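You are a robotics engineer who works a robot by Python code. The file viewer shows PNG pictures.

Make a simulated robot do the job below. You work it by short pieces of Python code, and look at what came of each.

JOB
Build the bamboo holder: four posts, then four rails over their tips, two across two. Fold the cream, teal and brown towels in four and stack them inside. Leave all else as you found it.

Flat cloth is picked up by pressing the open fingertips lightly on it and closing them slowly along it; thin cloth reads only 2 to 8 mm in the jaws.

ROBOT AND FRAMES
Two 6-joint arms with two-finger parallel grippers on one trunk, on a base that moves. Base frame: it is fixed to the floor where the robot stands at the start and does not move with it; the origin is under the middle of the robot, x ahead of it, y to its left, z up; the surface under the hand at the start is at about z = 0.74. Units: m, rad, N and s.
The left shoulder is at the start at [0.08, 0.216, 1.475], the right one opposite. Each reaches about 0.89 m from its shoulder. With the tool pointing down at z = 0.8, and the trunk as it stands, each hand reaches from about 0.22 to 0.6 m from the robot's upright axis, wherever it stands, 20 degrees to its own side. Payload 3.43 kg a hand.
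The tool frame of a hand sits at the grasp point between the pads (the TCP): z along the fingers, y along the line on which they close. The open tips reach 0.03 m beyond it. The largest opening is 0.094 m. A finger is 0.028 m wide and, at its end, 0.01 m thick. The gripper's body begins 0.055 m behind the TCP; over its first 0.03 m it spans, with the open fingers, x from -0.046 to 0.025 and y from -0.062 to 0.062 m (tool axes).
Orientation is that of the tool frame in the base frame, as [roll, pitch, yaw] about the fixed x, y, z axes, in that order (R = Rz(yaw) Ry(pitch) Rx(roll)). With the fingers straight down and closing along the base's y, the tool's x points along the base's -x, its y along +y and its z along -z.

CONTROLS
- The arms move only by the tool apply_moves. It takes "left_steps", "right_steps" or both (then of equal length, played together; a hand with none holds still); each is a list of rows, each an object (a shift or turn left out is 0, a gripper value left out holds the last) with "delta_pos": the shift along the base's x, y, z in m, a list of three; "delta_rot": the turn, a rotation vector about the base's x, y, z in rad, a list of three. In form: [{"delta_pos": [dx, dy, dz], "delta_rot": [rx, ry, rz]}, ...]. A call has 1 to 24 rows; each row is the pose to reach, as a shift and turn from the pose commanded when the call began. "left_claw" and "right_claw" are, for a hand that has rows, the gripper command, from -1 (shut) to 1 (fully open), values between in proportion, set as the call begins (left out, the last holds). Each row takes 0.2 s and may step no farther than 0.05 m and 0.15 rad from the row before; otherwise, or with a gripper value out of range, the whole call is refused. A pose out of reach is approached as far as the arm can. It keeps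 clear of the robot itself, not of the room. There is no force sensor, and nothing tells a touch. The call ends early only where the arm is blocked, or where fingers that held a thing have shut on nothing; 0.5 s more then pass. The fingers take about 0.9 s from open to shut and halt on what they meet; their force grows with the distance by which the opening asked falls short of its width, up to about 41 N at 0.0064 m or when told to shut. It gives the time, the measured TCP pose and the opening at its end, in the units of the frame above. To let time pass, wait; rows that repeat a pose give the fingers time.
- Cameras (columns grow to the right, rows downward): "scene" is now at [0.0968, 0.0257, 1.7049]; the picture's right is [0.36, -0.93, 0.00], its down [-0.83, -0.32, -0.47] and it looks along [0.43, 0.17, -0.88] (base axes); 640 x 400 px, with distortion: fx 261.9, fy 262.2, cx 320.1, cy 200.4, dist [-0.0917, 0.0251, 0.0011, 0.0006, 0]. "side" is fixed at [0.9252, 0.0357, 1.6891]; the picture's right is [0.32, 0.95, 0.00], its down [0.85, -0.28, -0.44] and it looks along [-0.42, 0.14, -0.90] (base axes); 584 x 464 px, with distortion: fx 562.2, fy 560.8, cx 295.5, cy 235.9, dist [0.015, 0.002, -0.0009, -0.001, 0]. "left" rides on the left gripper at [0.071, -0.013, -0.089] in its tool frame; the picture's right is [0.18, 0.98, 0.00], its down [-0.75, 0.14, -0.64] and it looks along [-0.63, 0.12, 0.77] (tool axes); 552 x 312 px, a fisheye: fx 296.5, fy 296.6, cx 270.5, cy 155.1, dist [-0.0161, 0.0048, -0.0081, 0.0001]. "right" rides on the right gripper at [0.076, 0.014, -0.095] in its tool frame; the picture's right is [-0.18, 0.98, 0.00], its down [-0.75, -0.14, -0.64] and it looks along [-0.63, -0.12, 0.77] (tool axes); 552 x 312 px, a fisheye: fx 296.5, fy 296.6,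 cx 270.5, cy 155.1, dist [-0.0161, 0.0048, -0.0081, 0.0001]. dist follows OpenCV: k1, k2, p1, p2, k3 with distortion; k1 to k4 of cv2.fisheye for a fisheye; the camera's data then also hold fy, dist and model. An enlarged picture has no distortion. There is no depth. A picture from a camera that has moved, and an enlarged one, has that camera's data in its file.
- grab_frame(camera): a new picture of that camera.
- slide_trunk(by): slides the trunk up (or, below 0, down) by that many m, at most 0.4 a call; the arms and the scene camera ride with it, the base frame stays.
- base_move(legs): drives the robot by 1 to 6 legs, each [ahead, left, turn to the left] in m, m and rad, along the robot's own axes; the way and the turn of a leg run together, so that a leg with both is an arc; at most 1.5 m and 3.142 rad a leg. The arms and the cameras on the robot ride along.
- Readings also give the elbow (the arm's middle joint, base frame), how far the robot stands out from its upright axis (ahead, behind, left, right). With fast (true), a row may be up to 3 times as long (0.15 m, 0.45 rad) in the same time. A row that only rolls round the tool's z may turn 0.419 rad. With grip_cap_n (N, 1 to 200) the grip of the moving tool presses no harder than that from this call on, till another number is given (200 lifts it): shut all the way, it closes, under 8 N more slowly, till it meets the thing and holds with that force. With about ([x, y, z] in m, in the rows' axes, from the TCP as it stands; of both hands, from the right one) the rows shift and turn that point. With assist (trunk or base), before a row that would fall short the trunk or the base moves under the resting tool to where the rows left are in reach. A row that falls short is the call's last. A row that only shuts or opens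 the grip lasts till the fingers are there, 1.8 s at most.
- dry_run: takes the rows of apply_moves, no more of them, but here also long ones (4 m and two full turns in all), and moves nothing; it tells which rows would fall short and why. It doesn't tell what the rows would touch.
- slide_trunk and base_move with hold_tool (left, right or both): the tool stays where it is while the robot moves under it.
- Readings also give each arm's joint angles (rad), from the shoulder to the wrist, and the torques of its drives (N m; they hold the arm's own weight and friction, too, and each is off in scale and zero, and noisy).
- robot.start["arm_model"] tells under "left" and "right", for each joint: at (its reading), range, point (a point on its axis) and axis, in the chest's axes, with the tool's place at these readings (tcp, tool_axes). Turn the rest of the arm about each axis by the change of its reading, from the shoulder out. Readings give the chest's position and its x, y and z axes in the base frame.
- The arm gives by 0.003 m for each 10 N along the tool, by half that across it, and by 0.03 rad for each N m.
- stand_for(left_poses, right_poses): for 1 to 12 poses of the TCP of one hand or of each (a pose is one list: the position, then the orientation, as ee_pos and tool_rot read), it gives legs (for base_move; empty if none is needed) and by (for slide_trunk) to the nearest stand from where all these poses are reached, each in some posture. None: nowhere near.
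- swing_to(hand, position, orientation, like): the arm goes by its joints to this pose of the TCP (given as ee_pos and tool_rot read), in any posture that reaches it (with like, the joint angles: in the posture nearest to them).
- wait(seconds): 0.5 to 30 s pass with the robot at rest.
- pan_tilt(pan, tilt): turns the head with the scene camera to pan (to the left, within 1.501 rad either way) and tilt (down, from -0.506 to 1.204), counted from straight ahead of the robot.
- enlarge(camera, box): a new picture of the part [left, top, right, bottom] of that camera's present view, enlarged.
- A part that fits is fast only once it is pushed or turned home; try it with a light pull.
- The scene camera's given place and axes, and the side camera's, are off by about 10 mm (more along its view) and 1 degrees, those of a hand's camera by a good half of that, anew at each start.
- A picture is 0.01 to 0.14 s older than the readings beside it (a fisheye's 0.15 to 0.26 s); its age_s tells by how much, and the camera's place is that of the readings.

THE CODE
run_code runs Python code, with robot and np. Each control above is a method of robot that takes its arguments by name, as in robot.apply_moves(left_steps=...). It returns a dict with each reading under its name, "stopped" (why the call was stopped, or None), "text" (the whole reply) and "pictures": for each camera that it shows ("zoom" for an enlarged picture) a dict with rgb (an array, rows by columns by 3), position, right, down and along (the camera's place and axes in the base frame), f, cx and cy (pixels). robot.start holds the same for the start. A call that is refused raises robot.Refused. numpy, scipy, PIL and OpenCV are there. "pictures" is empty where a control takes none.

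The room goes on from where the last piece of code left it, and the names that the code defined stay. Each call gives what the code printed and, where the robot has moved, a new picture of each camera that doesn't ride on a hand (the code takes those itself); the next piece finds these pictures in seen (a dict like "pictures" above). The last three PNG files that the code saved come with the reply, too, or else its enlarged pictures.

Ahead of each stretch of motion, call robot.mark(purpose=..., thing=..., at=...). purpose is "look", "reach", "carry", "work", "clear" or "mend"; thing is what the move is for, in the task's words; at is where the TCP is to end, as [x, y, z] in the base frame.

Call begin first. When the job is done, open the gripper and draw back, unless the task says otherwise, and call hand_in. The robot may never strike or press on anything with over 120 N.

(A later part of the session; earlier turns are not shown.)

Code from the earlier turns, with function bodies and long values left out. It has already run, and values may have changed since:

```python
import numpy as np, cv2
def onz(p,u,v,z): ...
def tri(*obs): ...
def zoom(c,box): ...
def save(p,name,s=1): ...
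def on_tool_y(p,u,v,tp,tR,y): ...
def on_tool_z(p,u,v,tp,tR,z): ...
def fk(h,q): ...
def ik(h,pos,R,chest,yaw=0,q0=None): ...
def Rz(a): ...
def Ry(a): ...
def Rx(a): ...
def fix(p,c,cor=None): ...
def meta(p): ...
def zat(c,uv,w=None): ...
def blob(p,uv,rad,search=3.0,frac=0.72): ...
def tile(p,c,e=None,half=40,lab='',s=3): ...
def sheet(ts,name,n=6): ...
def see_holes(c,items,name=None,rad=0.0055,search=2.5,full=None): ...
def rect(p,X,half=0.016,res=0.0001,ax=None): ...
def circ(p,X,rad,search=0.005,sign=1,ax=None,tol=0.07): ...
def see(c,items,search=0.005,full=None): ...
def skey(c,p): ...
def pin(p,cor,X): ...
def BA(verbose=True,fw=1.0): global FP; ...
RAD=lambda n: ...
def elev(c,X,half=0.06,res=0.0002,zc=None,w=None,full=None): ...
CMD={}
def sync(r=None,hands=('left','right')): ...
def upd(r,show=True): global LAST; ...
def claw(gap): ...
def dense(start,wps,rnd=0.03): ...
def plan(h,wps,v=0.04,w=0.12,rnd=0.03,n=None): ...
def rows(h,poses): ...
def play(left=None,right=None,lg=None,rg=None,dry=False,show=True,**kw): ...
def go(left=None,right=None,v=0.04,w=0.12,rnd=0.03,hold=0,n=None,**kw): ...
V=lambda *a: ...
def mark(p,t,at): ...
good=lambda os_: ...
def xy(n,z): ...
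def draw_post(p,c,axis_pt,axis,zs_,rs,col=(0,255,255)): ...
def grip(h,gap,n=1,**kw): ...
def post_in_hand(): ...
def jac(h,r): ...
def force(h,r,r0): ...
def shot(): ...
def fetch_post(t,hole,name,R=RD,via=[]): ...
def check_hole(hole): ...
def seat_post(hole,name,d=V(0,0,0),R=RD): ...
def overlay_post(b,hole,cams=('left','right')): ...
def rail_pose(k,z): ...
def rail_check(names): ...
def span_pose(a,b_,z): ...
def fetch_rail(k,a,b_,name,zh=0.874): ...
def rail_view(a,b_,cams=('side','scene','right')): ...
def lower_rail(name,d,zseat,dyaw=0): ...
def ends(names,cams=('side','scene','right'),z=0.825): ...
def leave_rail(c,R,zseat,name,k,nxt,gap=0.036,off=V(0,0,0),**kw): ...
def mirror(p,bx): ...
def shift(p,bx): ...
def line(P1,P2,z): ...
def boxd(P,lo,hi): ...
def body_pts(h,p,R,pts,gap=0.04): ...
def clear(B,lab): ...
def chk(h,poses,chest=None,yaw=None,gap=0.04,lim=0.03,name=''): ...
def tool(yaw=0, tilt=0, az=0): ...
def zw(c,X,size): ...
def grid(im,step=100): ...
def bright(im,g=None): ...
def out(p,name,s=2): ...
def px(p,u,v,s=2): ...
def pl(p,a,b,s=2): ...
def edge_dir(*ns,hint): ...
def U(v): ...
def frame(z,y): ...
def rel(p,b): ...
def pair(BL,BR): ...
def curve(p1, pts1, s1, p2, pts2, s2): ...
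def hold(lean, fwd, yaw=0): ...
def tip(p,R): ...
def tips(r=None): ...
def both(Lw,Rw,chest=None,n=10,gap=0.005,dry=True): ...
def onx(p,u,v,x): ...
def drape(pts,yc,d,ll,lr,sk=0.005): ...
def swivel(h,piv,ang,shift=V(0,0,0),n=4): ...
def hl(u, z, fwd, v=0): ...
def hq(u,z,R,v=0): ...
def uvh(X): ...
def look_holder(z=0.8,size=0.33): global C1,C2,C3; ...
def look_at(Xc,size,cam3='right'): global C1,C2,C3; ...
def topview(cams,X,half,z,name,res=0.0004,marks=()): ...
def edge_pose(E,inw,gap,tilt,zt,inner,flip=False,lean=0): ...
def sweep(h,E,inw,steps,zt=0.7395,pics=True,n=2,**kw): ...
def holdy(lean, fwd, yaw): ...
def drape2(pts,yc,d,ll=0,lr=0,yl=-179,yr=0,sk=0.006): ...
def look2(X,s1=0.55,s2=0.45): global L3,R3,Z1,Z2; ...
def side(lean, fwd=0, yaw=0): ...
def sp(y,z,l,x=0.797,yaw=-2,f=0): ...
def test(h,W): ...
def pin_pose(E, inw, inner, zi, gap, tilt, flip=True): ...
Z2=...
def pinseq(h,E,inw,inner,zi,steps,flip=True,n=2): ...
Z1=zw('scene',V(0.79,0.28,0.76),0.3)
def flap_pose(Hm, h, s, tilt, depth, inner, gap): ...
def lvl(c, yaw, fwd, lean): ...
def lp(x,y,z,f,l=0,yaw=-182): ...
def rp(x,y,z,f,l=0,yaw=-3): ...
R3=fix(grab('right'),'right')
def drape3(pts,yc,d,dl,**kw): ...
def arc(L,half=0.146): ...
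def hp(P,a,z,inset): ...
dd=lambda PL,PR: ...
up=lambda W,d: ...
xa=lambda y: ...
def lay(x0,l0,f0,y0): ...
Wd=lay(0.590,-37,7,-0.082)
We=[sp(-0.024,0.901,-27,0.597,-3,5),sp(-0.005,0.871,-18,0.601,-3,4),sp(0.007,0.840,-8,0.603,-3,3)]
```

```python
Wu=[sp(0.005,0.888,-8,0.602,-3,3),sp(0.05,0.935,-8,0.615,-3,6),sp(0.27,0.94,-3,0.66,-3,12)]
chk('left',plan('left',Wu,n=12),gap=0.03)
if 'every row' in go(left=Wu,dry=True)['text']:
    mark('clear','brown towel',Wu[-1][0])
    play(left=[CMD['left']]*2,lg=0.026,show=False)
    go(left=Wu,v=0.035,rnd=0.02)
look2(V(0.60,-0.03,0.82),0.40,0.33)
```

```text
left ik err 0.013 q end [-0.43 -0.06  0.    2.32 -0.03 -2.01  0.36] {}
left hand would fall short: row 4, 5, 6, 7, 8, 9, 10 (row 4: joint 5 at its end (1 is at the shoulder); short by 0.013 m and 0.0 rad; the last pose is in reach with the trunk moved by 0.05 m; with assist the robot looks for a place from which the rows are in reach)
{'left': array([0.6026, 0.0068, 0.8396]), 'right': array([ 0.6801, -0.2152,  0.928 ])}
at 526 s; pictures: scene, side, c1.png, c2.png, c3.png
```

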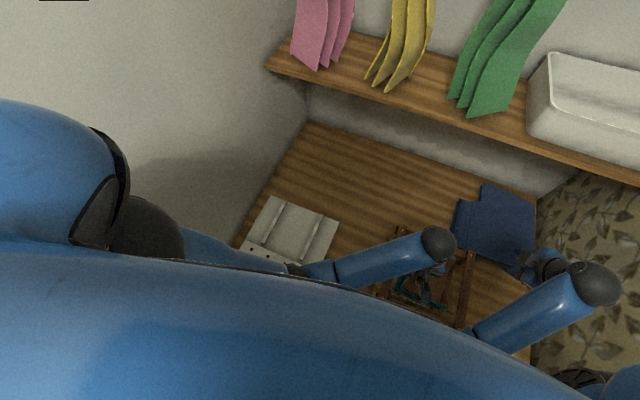

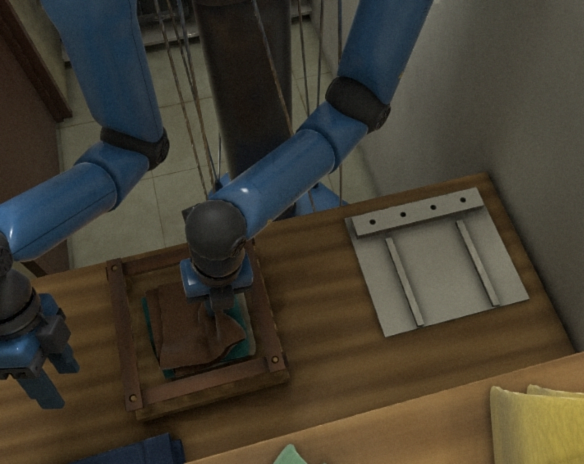

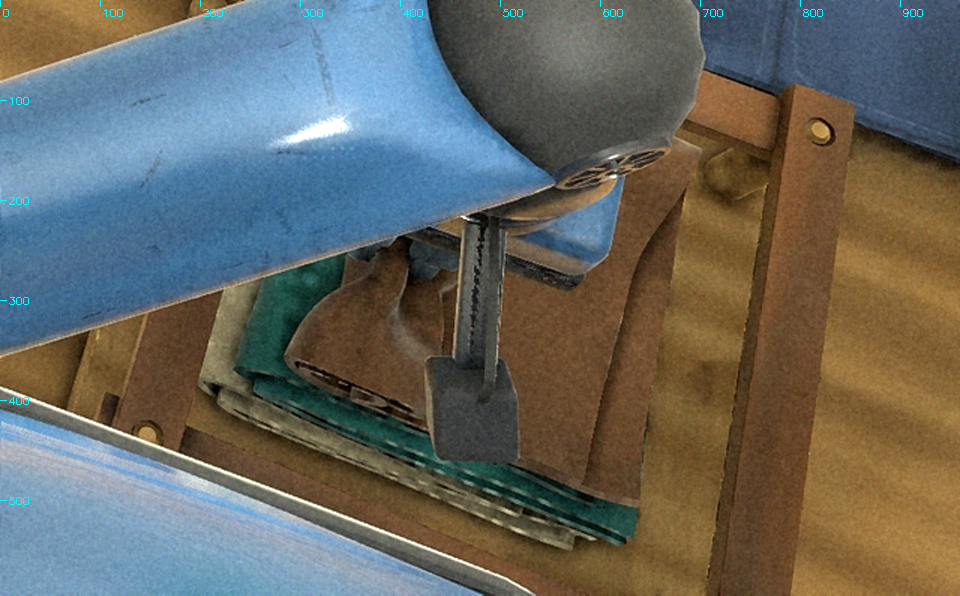

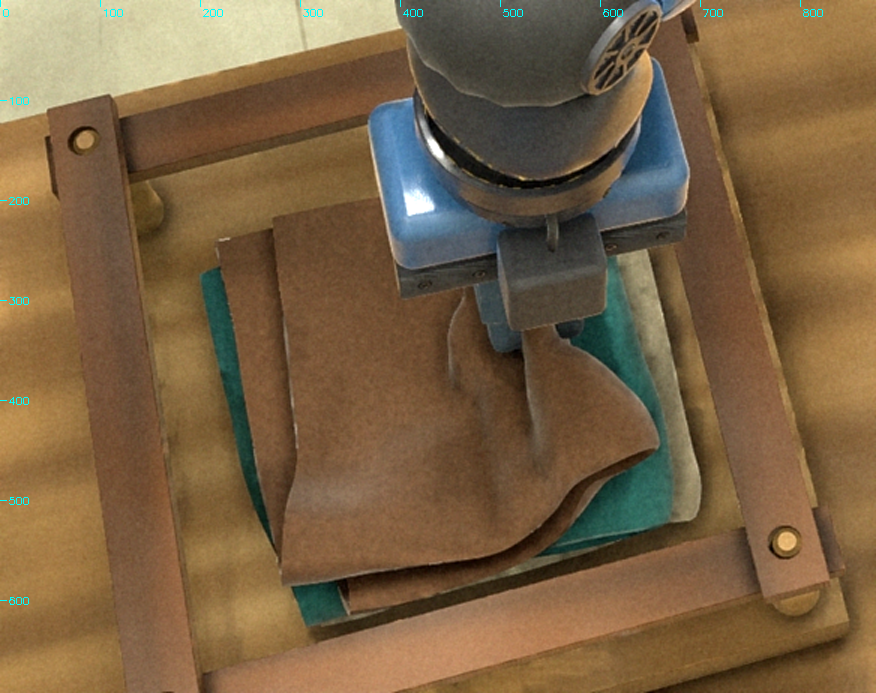

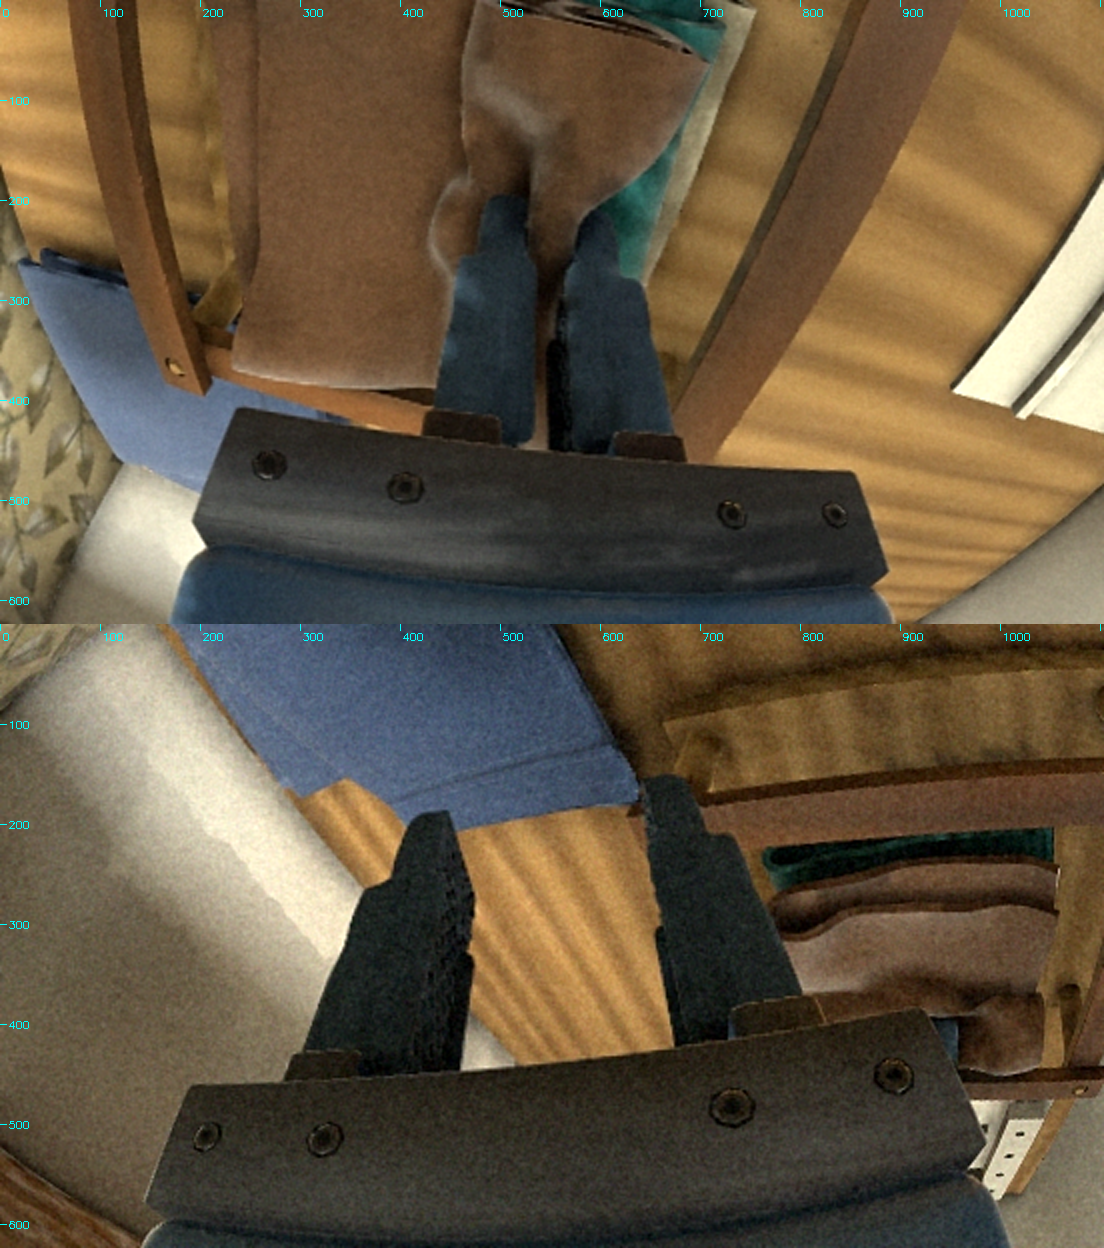

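```python
Wu=[sp(0.005,0.888,-10,0.602,-3,4),sp(0.05,0.93,-17,0.61,-3,11),sp(0.24,0.95,-20,0.63,-3,22)]
chk('left',plan('left',Wu,n=12),gap=0.03)
if 'every row' in go(left=Wu,dry=True)['text']:
    mark('clear','brown towel',Wu[-1][0])
    play(left=[CMD['left']]*2,lg=0.026,show=False)
    go(left=Wu[:1],n=2,show=False)
    go(left=Wu[1:],v=0.035,rnd=0.02,lg=0.094)
look2(V(0.60,-0.03,0.82),0.40,0.33)
```

```text
left ik err 0.000 q end [-0.38 -0.25  0.    2.47  0.21 -1.75  0.36] {}
every row is in reach
t=530.1 stopped: None
  left [0.62   0.2502 0.976 ] [-2.789  0.38   3.094] gap 0.0936
  right [ 0.6673 -0.2152  0.9551] [-2.723  0.147 -1.888] gap 0.0447
{'left': array([0.6299, 0.2394, 0.9499]), 'right': array([ 0.6801, -0.2152,  0.928 ])}
at 530 s; pictures: scene, side, c1.png, c2.png, c3.png
```

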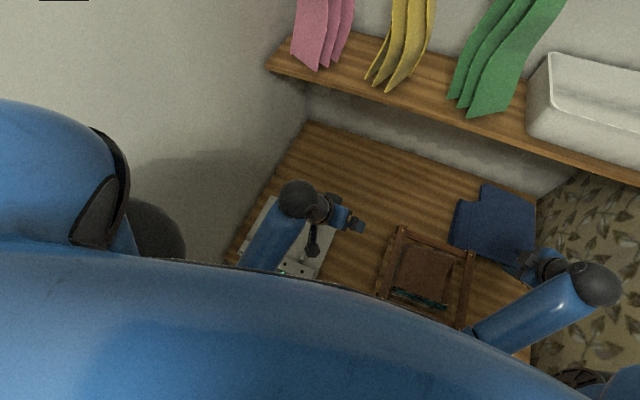

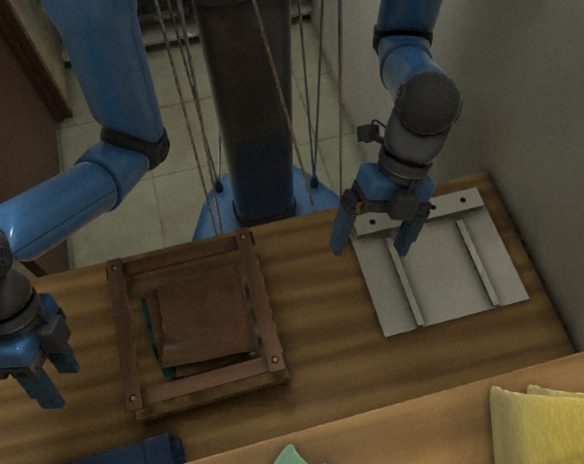

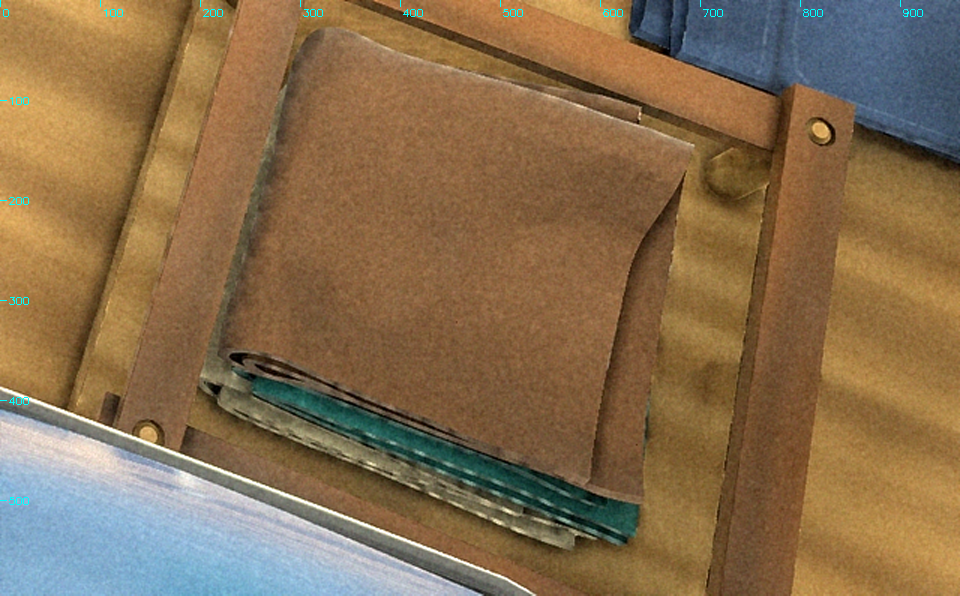

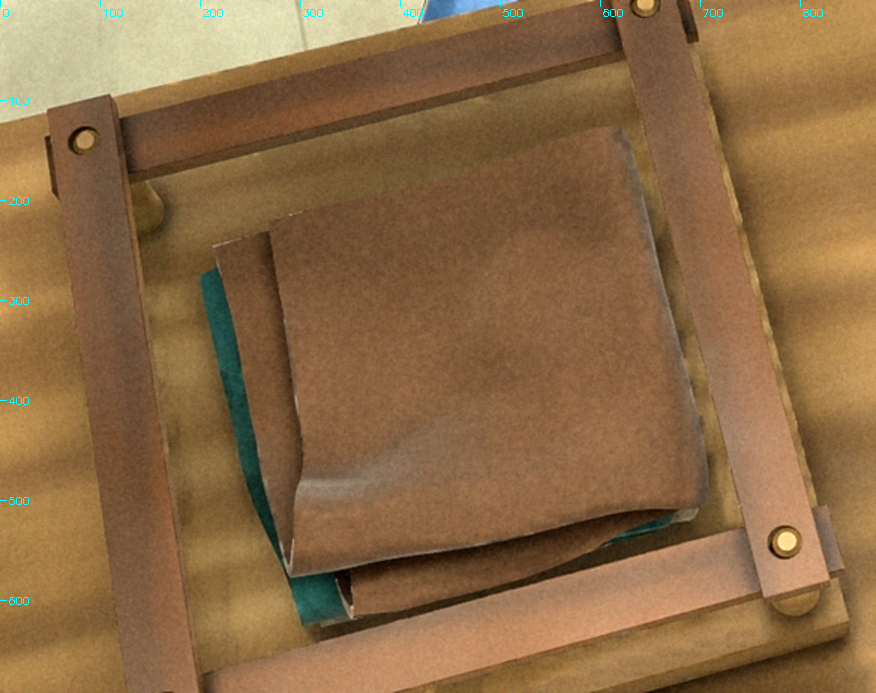

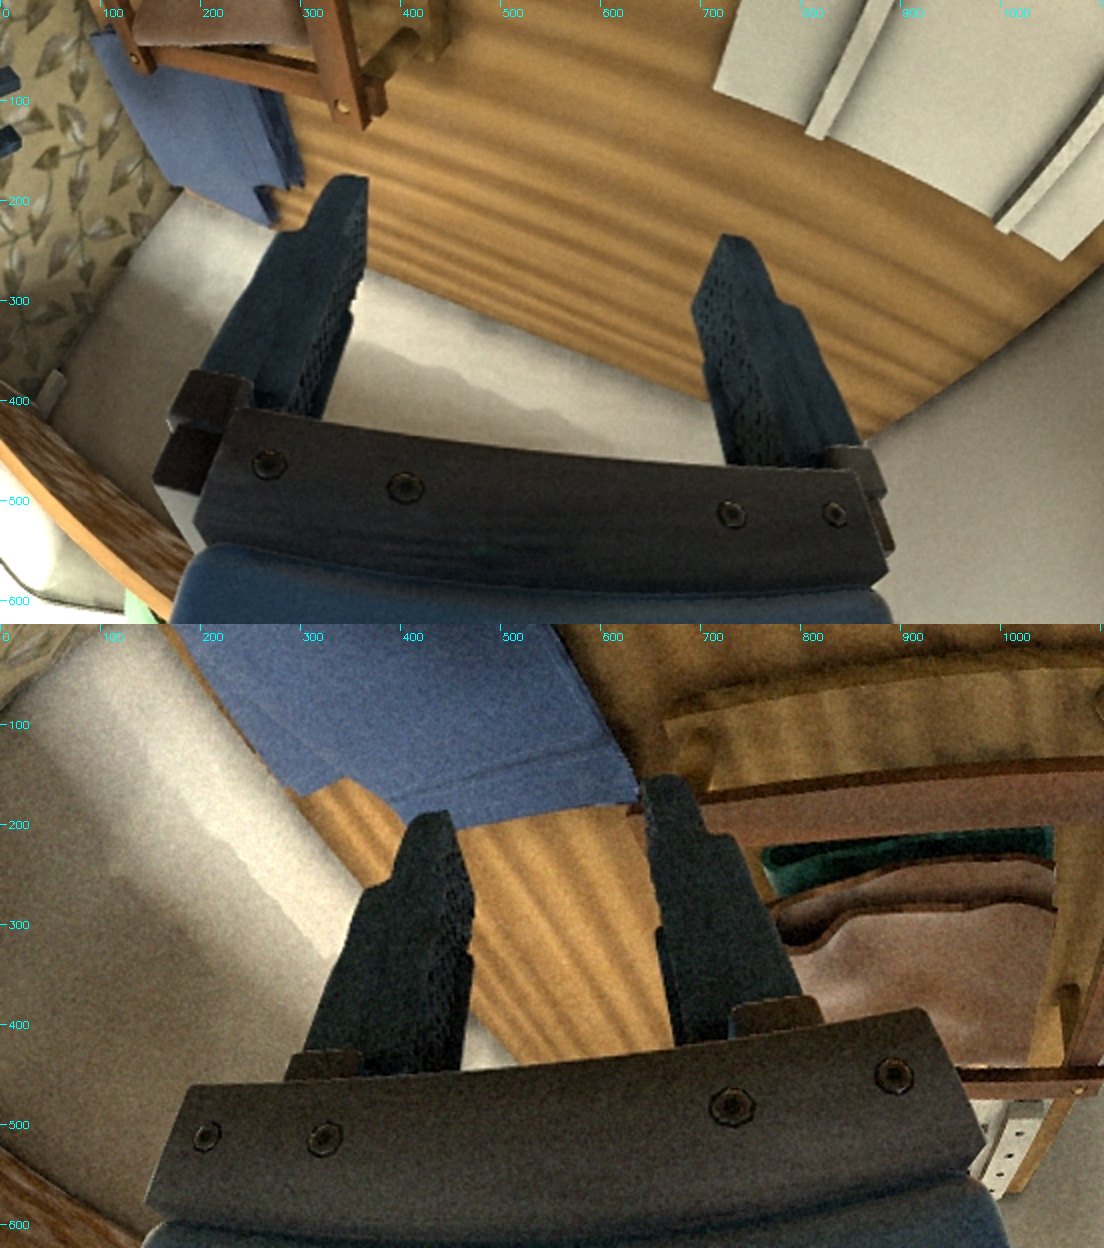

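```python
print('L3',tri(px(Z1,642,503,1.5),px(Z2,214,245,1.5)),'L4',tri(px(Z1,590,486,1.5),px(Z2,269,221,1.5)))
print('far L3/4',tri(px(Z1,693,146,1.5),px(Z2,290,575,1.5)),'far L1/2',tri(px(Z1,641,107,1.5),px(Z2,352,616,1.5)))
print('crease near',tri(px(Z1,221,354,1.5),px(Z2,622,128,1.5)),'far',tri(px(Z1,315,30,1.5),px(Z2,706,500,1.5)))
for nm,a,b in (('pinFR',(820,131),(84,140)),): pass
print('pins',tri(px(Z1,148,433,1.5),px(Z2,646,3,1.5))[0],onz(*px(Z1,820,131,1.5),0.842),onz(*px(Z2,84,140,1.5),0.842),onz(*px(Z2,786,541,1.5),0.842))
Za=zw('scene',V(0.54,-0.03,0.81),0.2);out(Za,'c1.png',2)
Zr=fix(zoom('right',[372,80,542,250]),'right');out(Zr,'c3.png',1.8)
Zb=zw('side',V(0.62,-0.05,0.83),0.2);out(Zb,'c2.png',1.6)
```

```text
L3 (array([ 0.5401, -0.0986,  0.8342]), [0.0004, 0.0004]) L4 (array([ 0.5387, -0.0774,  0.8383]), [0.0011, 0.0011])
far L3/4 (array([ 0.6746, -0.0948,  0.8531]), [0.0001, 0.0001]) far L1/2 (array([ 0.6906, -0.08  ,  0.8371]), [0.0002, 0.0002])
crease near (array([0.5406, 0.0582, 0.8289]), [0.0, 0.0]) far (array([0.6855, 0.0473, 0.8194]), [0.0003, 0.0003])
pins [0.5001 0.0808 0.8442] [ 0.7029 -0.1468  0.842 ] [ 0.4871 -0.1348  0.842 ] [0.7143 0.0695 0.842 ]
at 530 s; pictures: c1.png, c3.png, c2.png
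```

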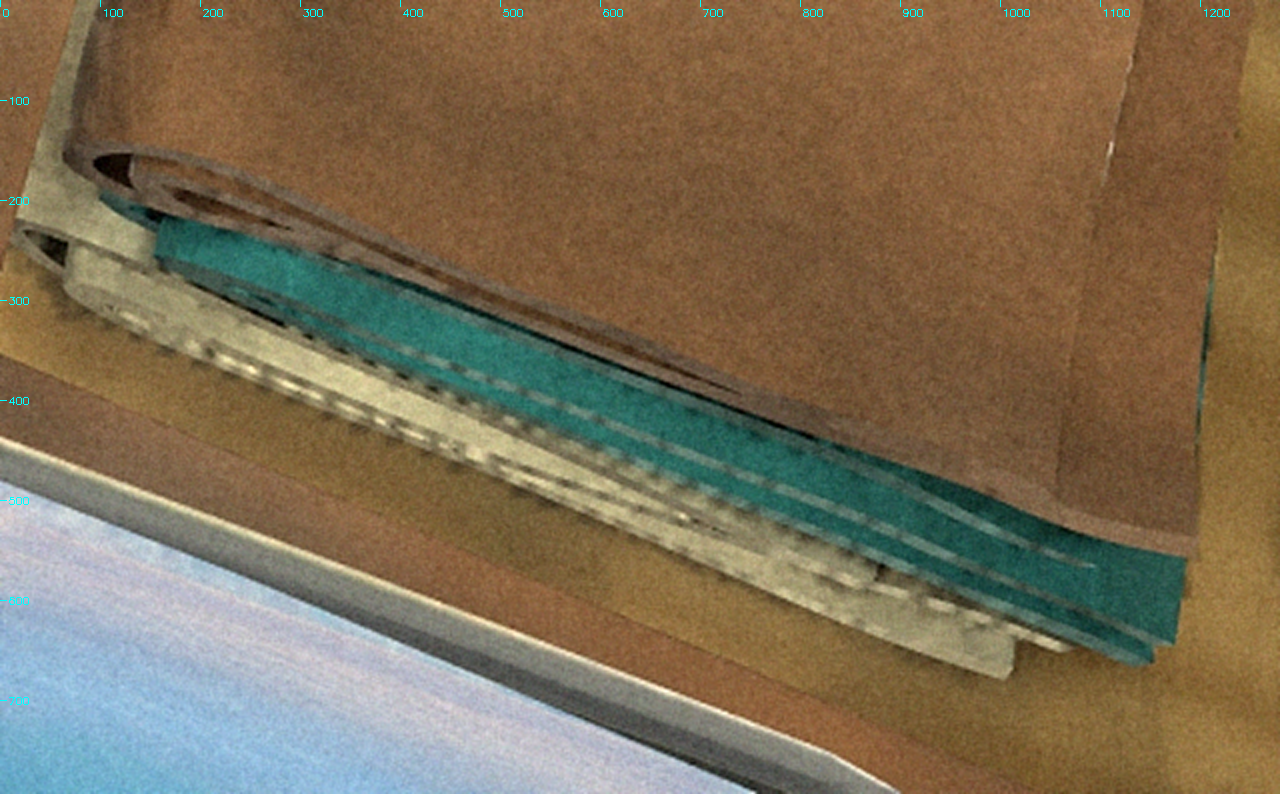

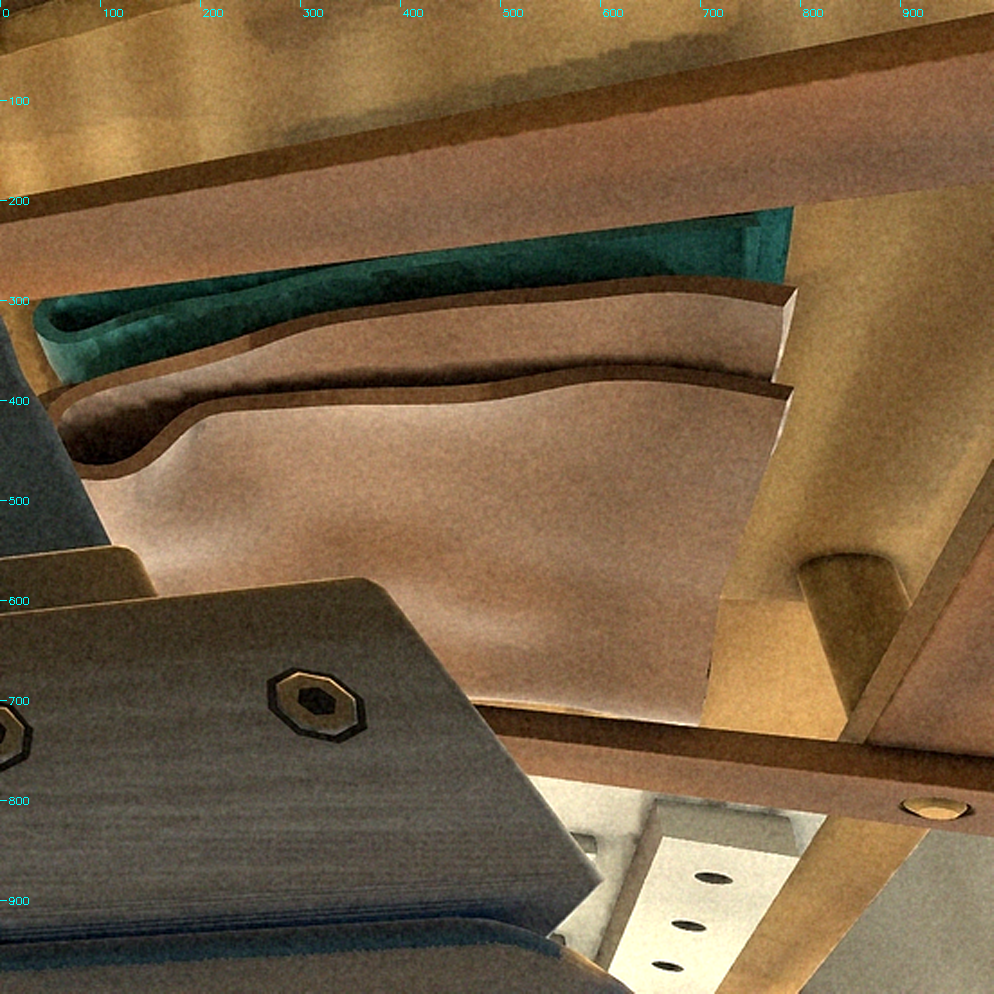

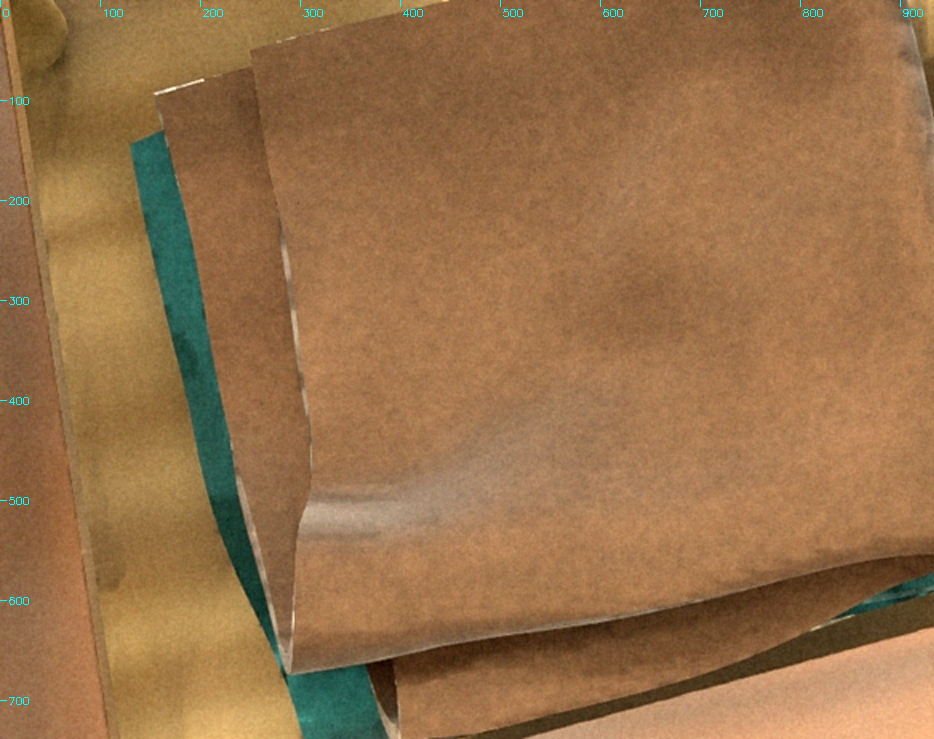

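```python
Rw=[(V(0.665,-0.225,1.03),tool(70,38,0))]
chk('right',plan('right',Rw,n=5),gap=0.094)
if 'every row' in go(right=Rw,dry=True)['text']:
    mark('clear','bamboo holder',Rw[0][0])
    go(right=Rw,rg=0.094,n=4)
Za=zw('scene',V(0.78,0.05,0.8),1.15);out(Za,'c1.png',1.8)
Zb=zw('side',V(0.6,-0.03,0.82),0.34);out(Zb,'c2.png',1.6)
save(np.hstack([cv2.resize(robot.start['pictures']['scene']['rgb'],(742,464)),robot.start['pictures']['side']['rgb']]),'c3.png')
```

```text
right ik err 0.000 q end [ 0.8  -0.01  0.    2.38  0.48 -1.85 -1.77] {}
every row is in reach
t=531.4 stopped: None
  left [0.6198 0.2508 0.9759] [-2.791  0.38   3.094] gap 0.0936
  right [ 0.664  -0.2244  1.0295] [-2.51   0.213 -1.848] gap 0.0935
at 531 s; pictures: scene, side, c1.png, c2.png, c3.png
```

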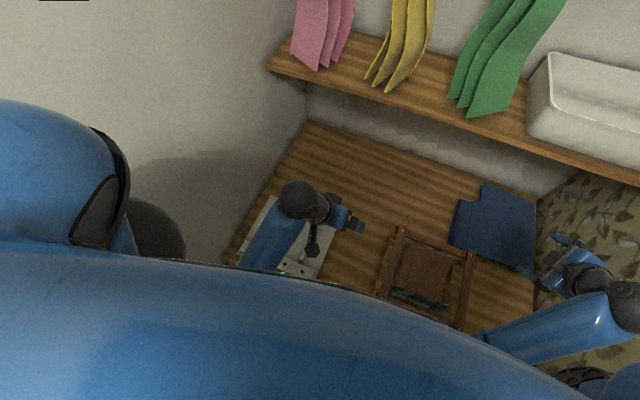

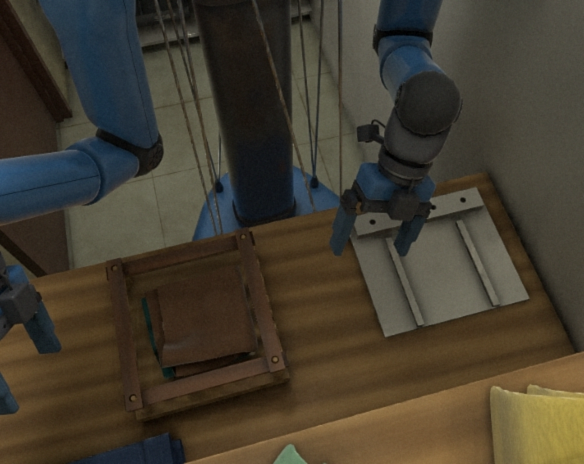

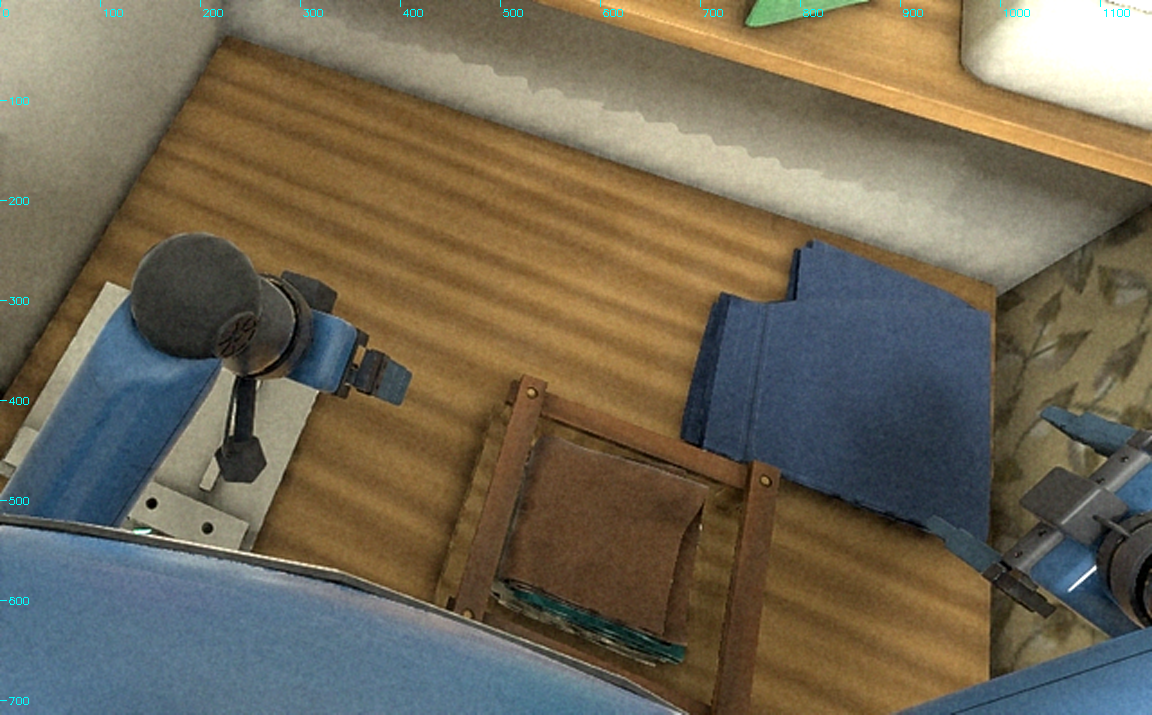

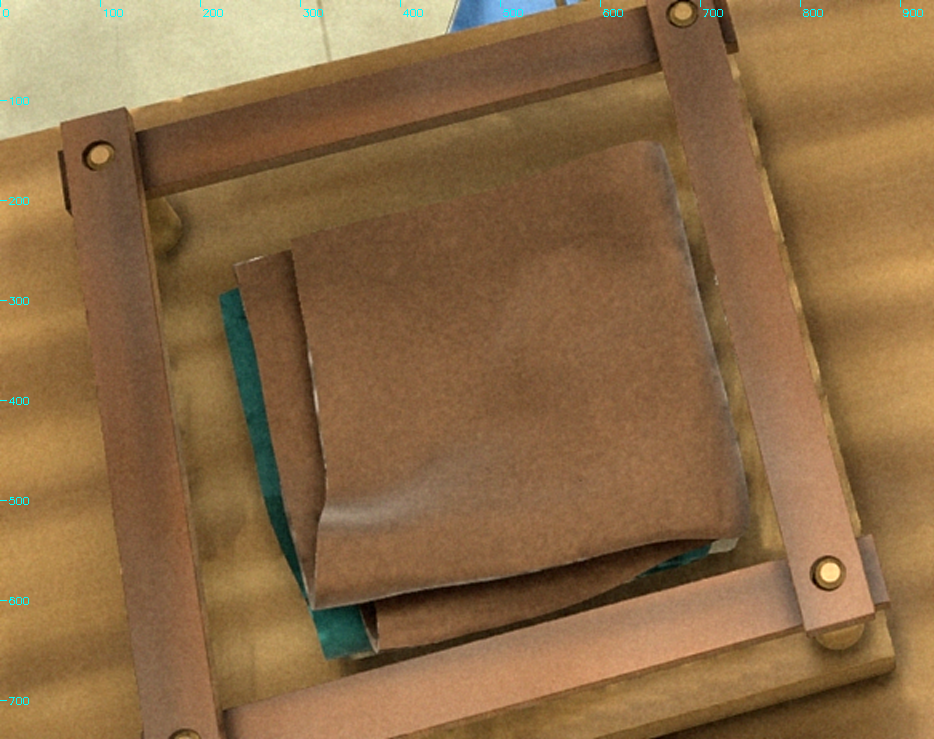

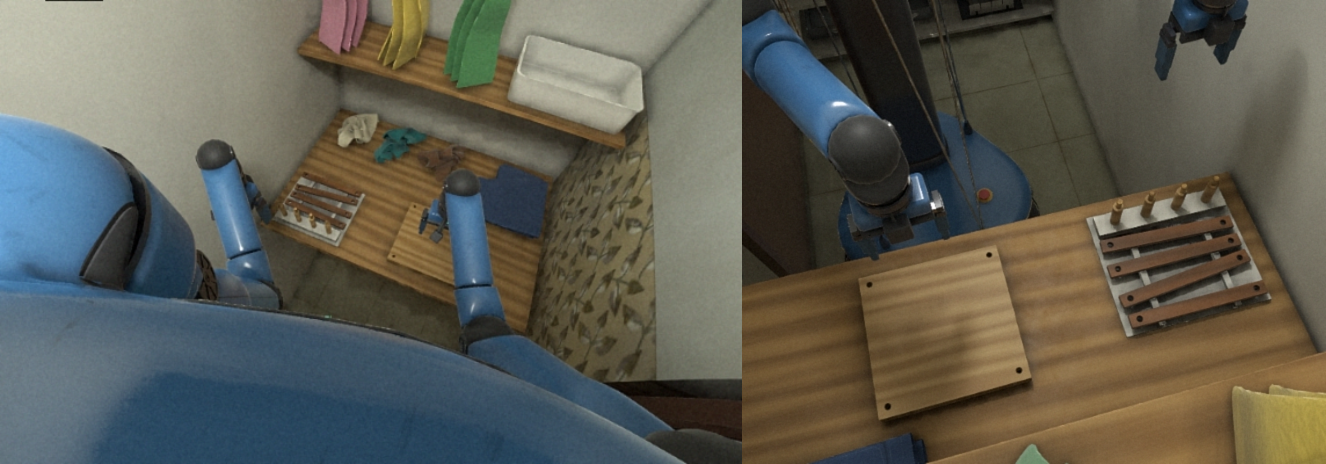

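Request:
hand_in()

```text
Handed in.
```

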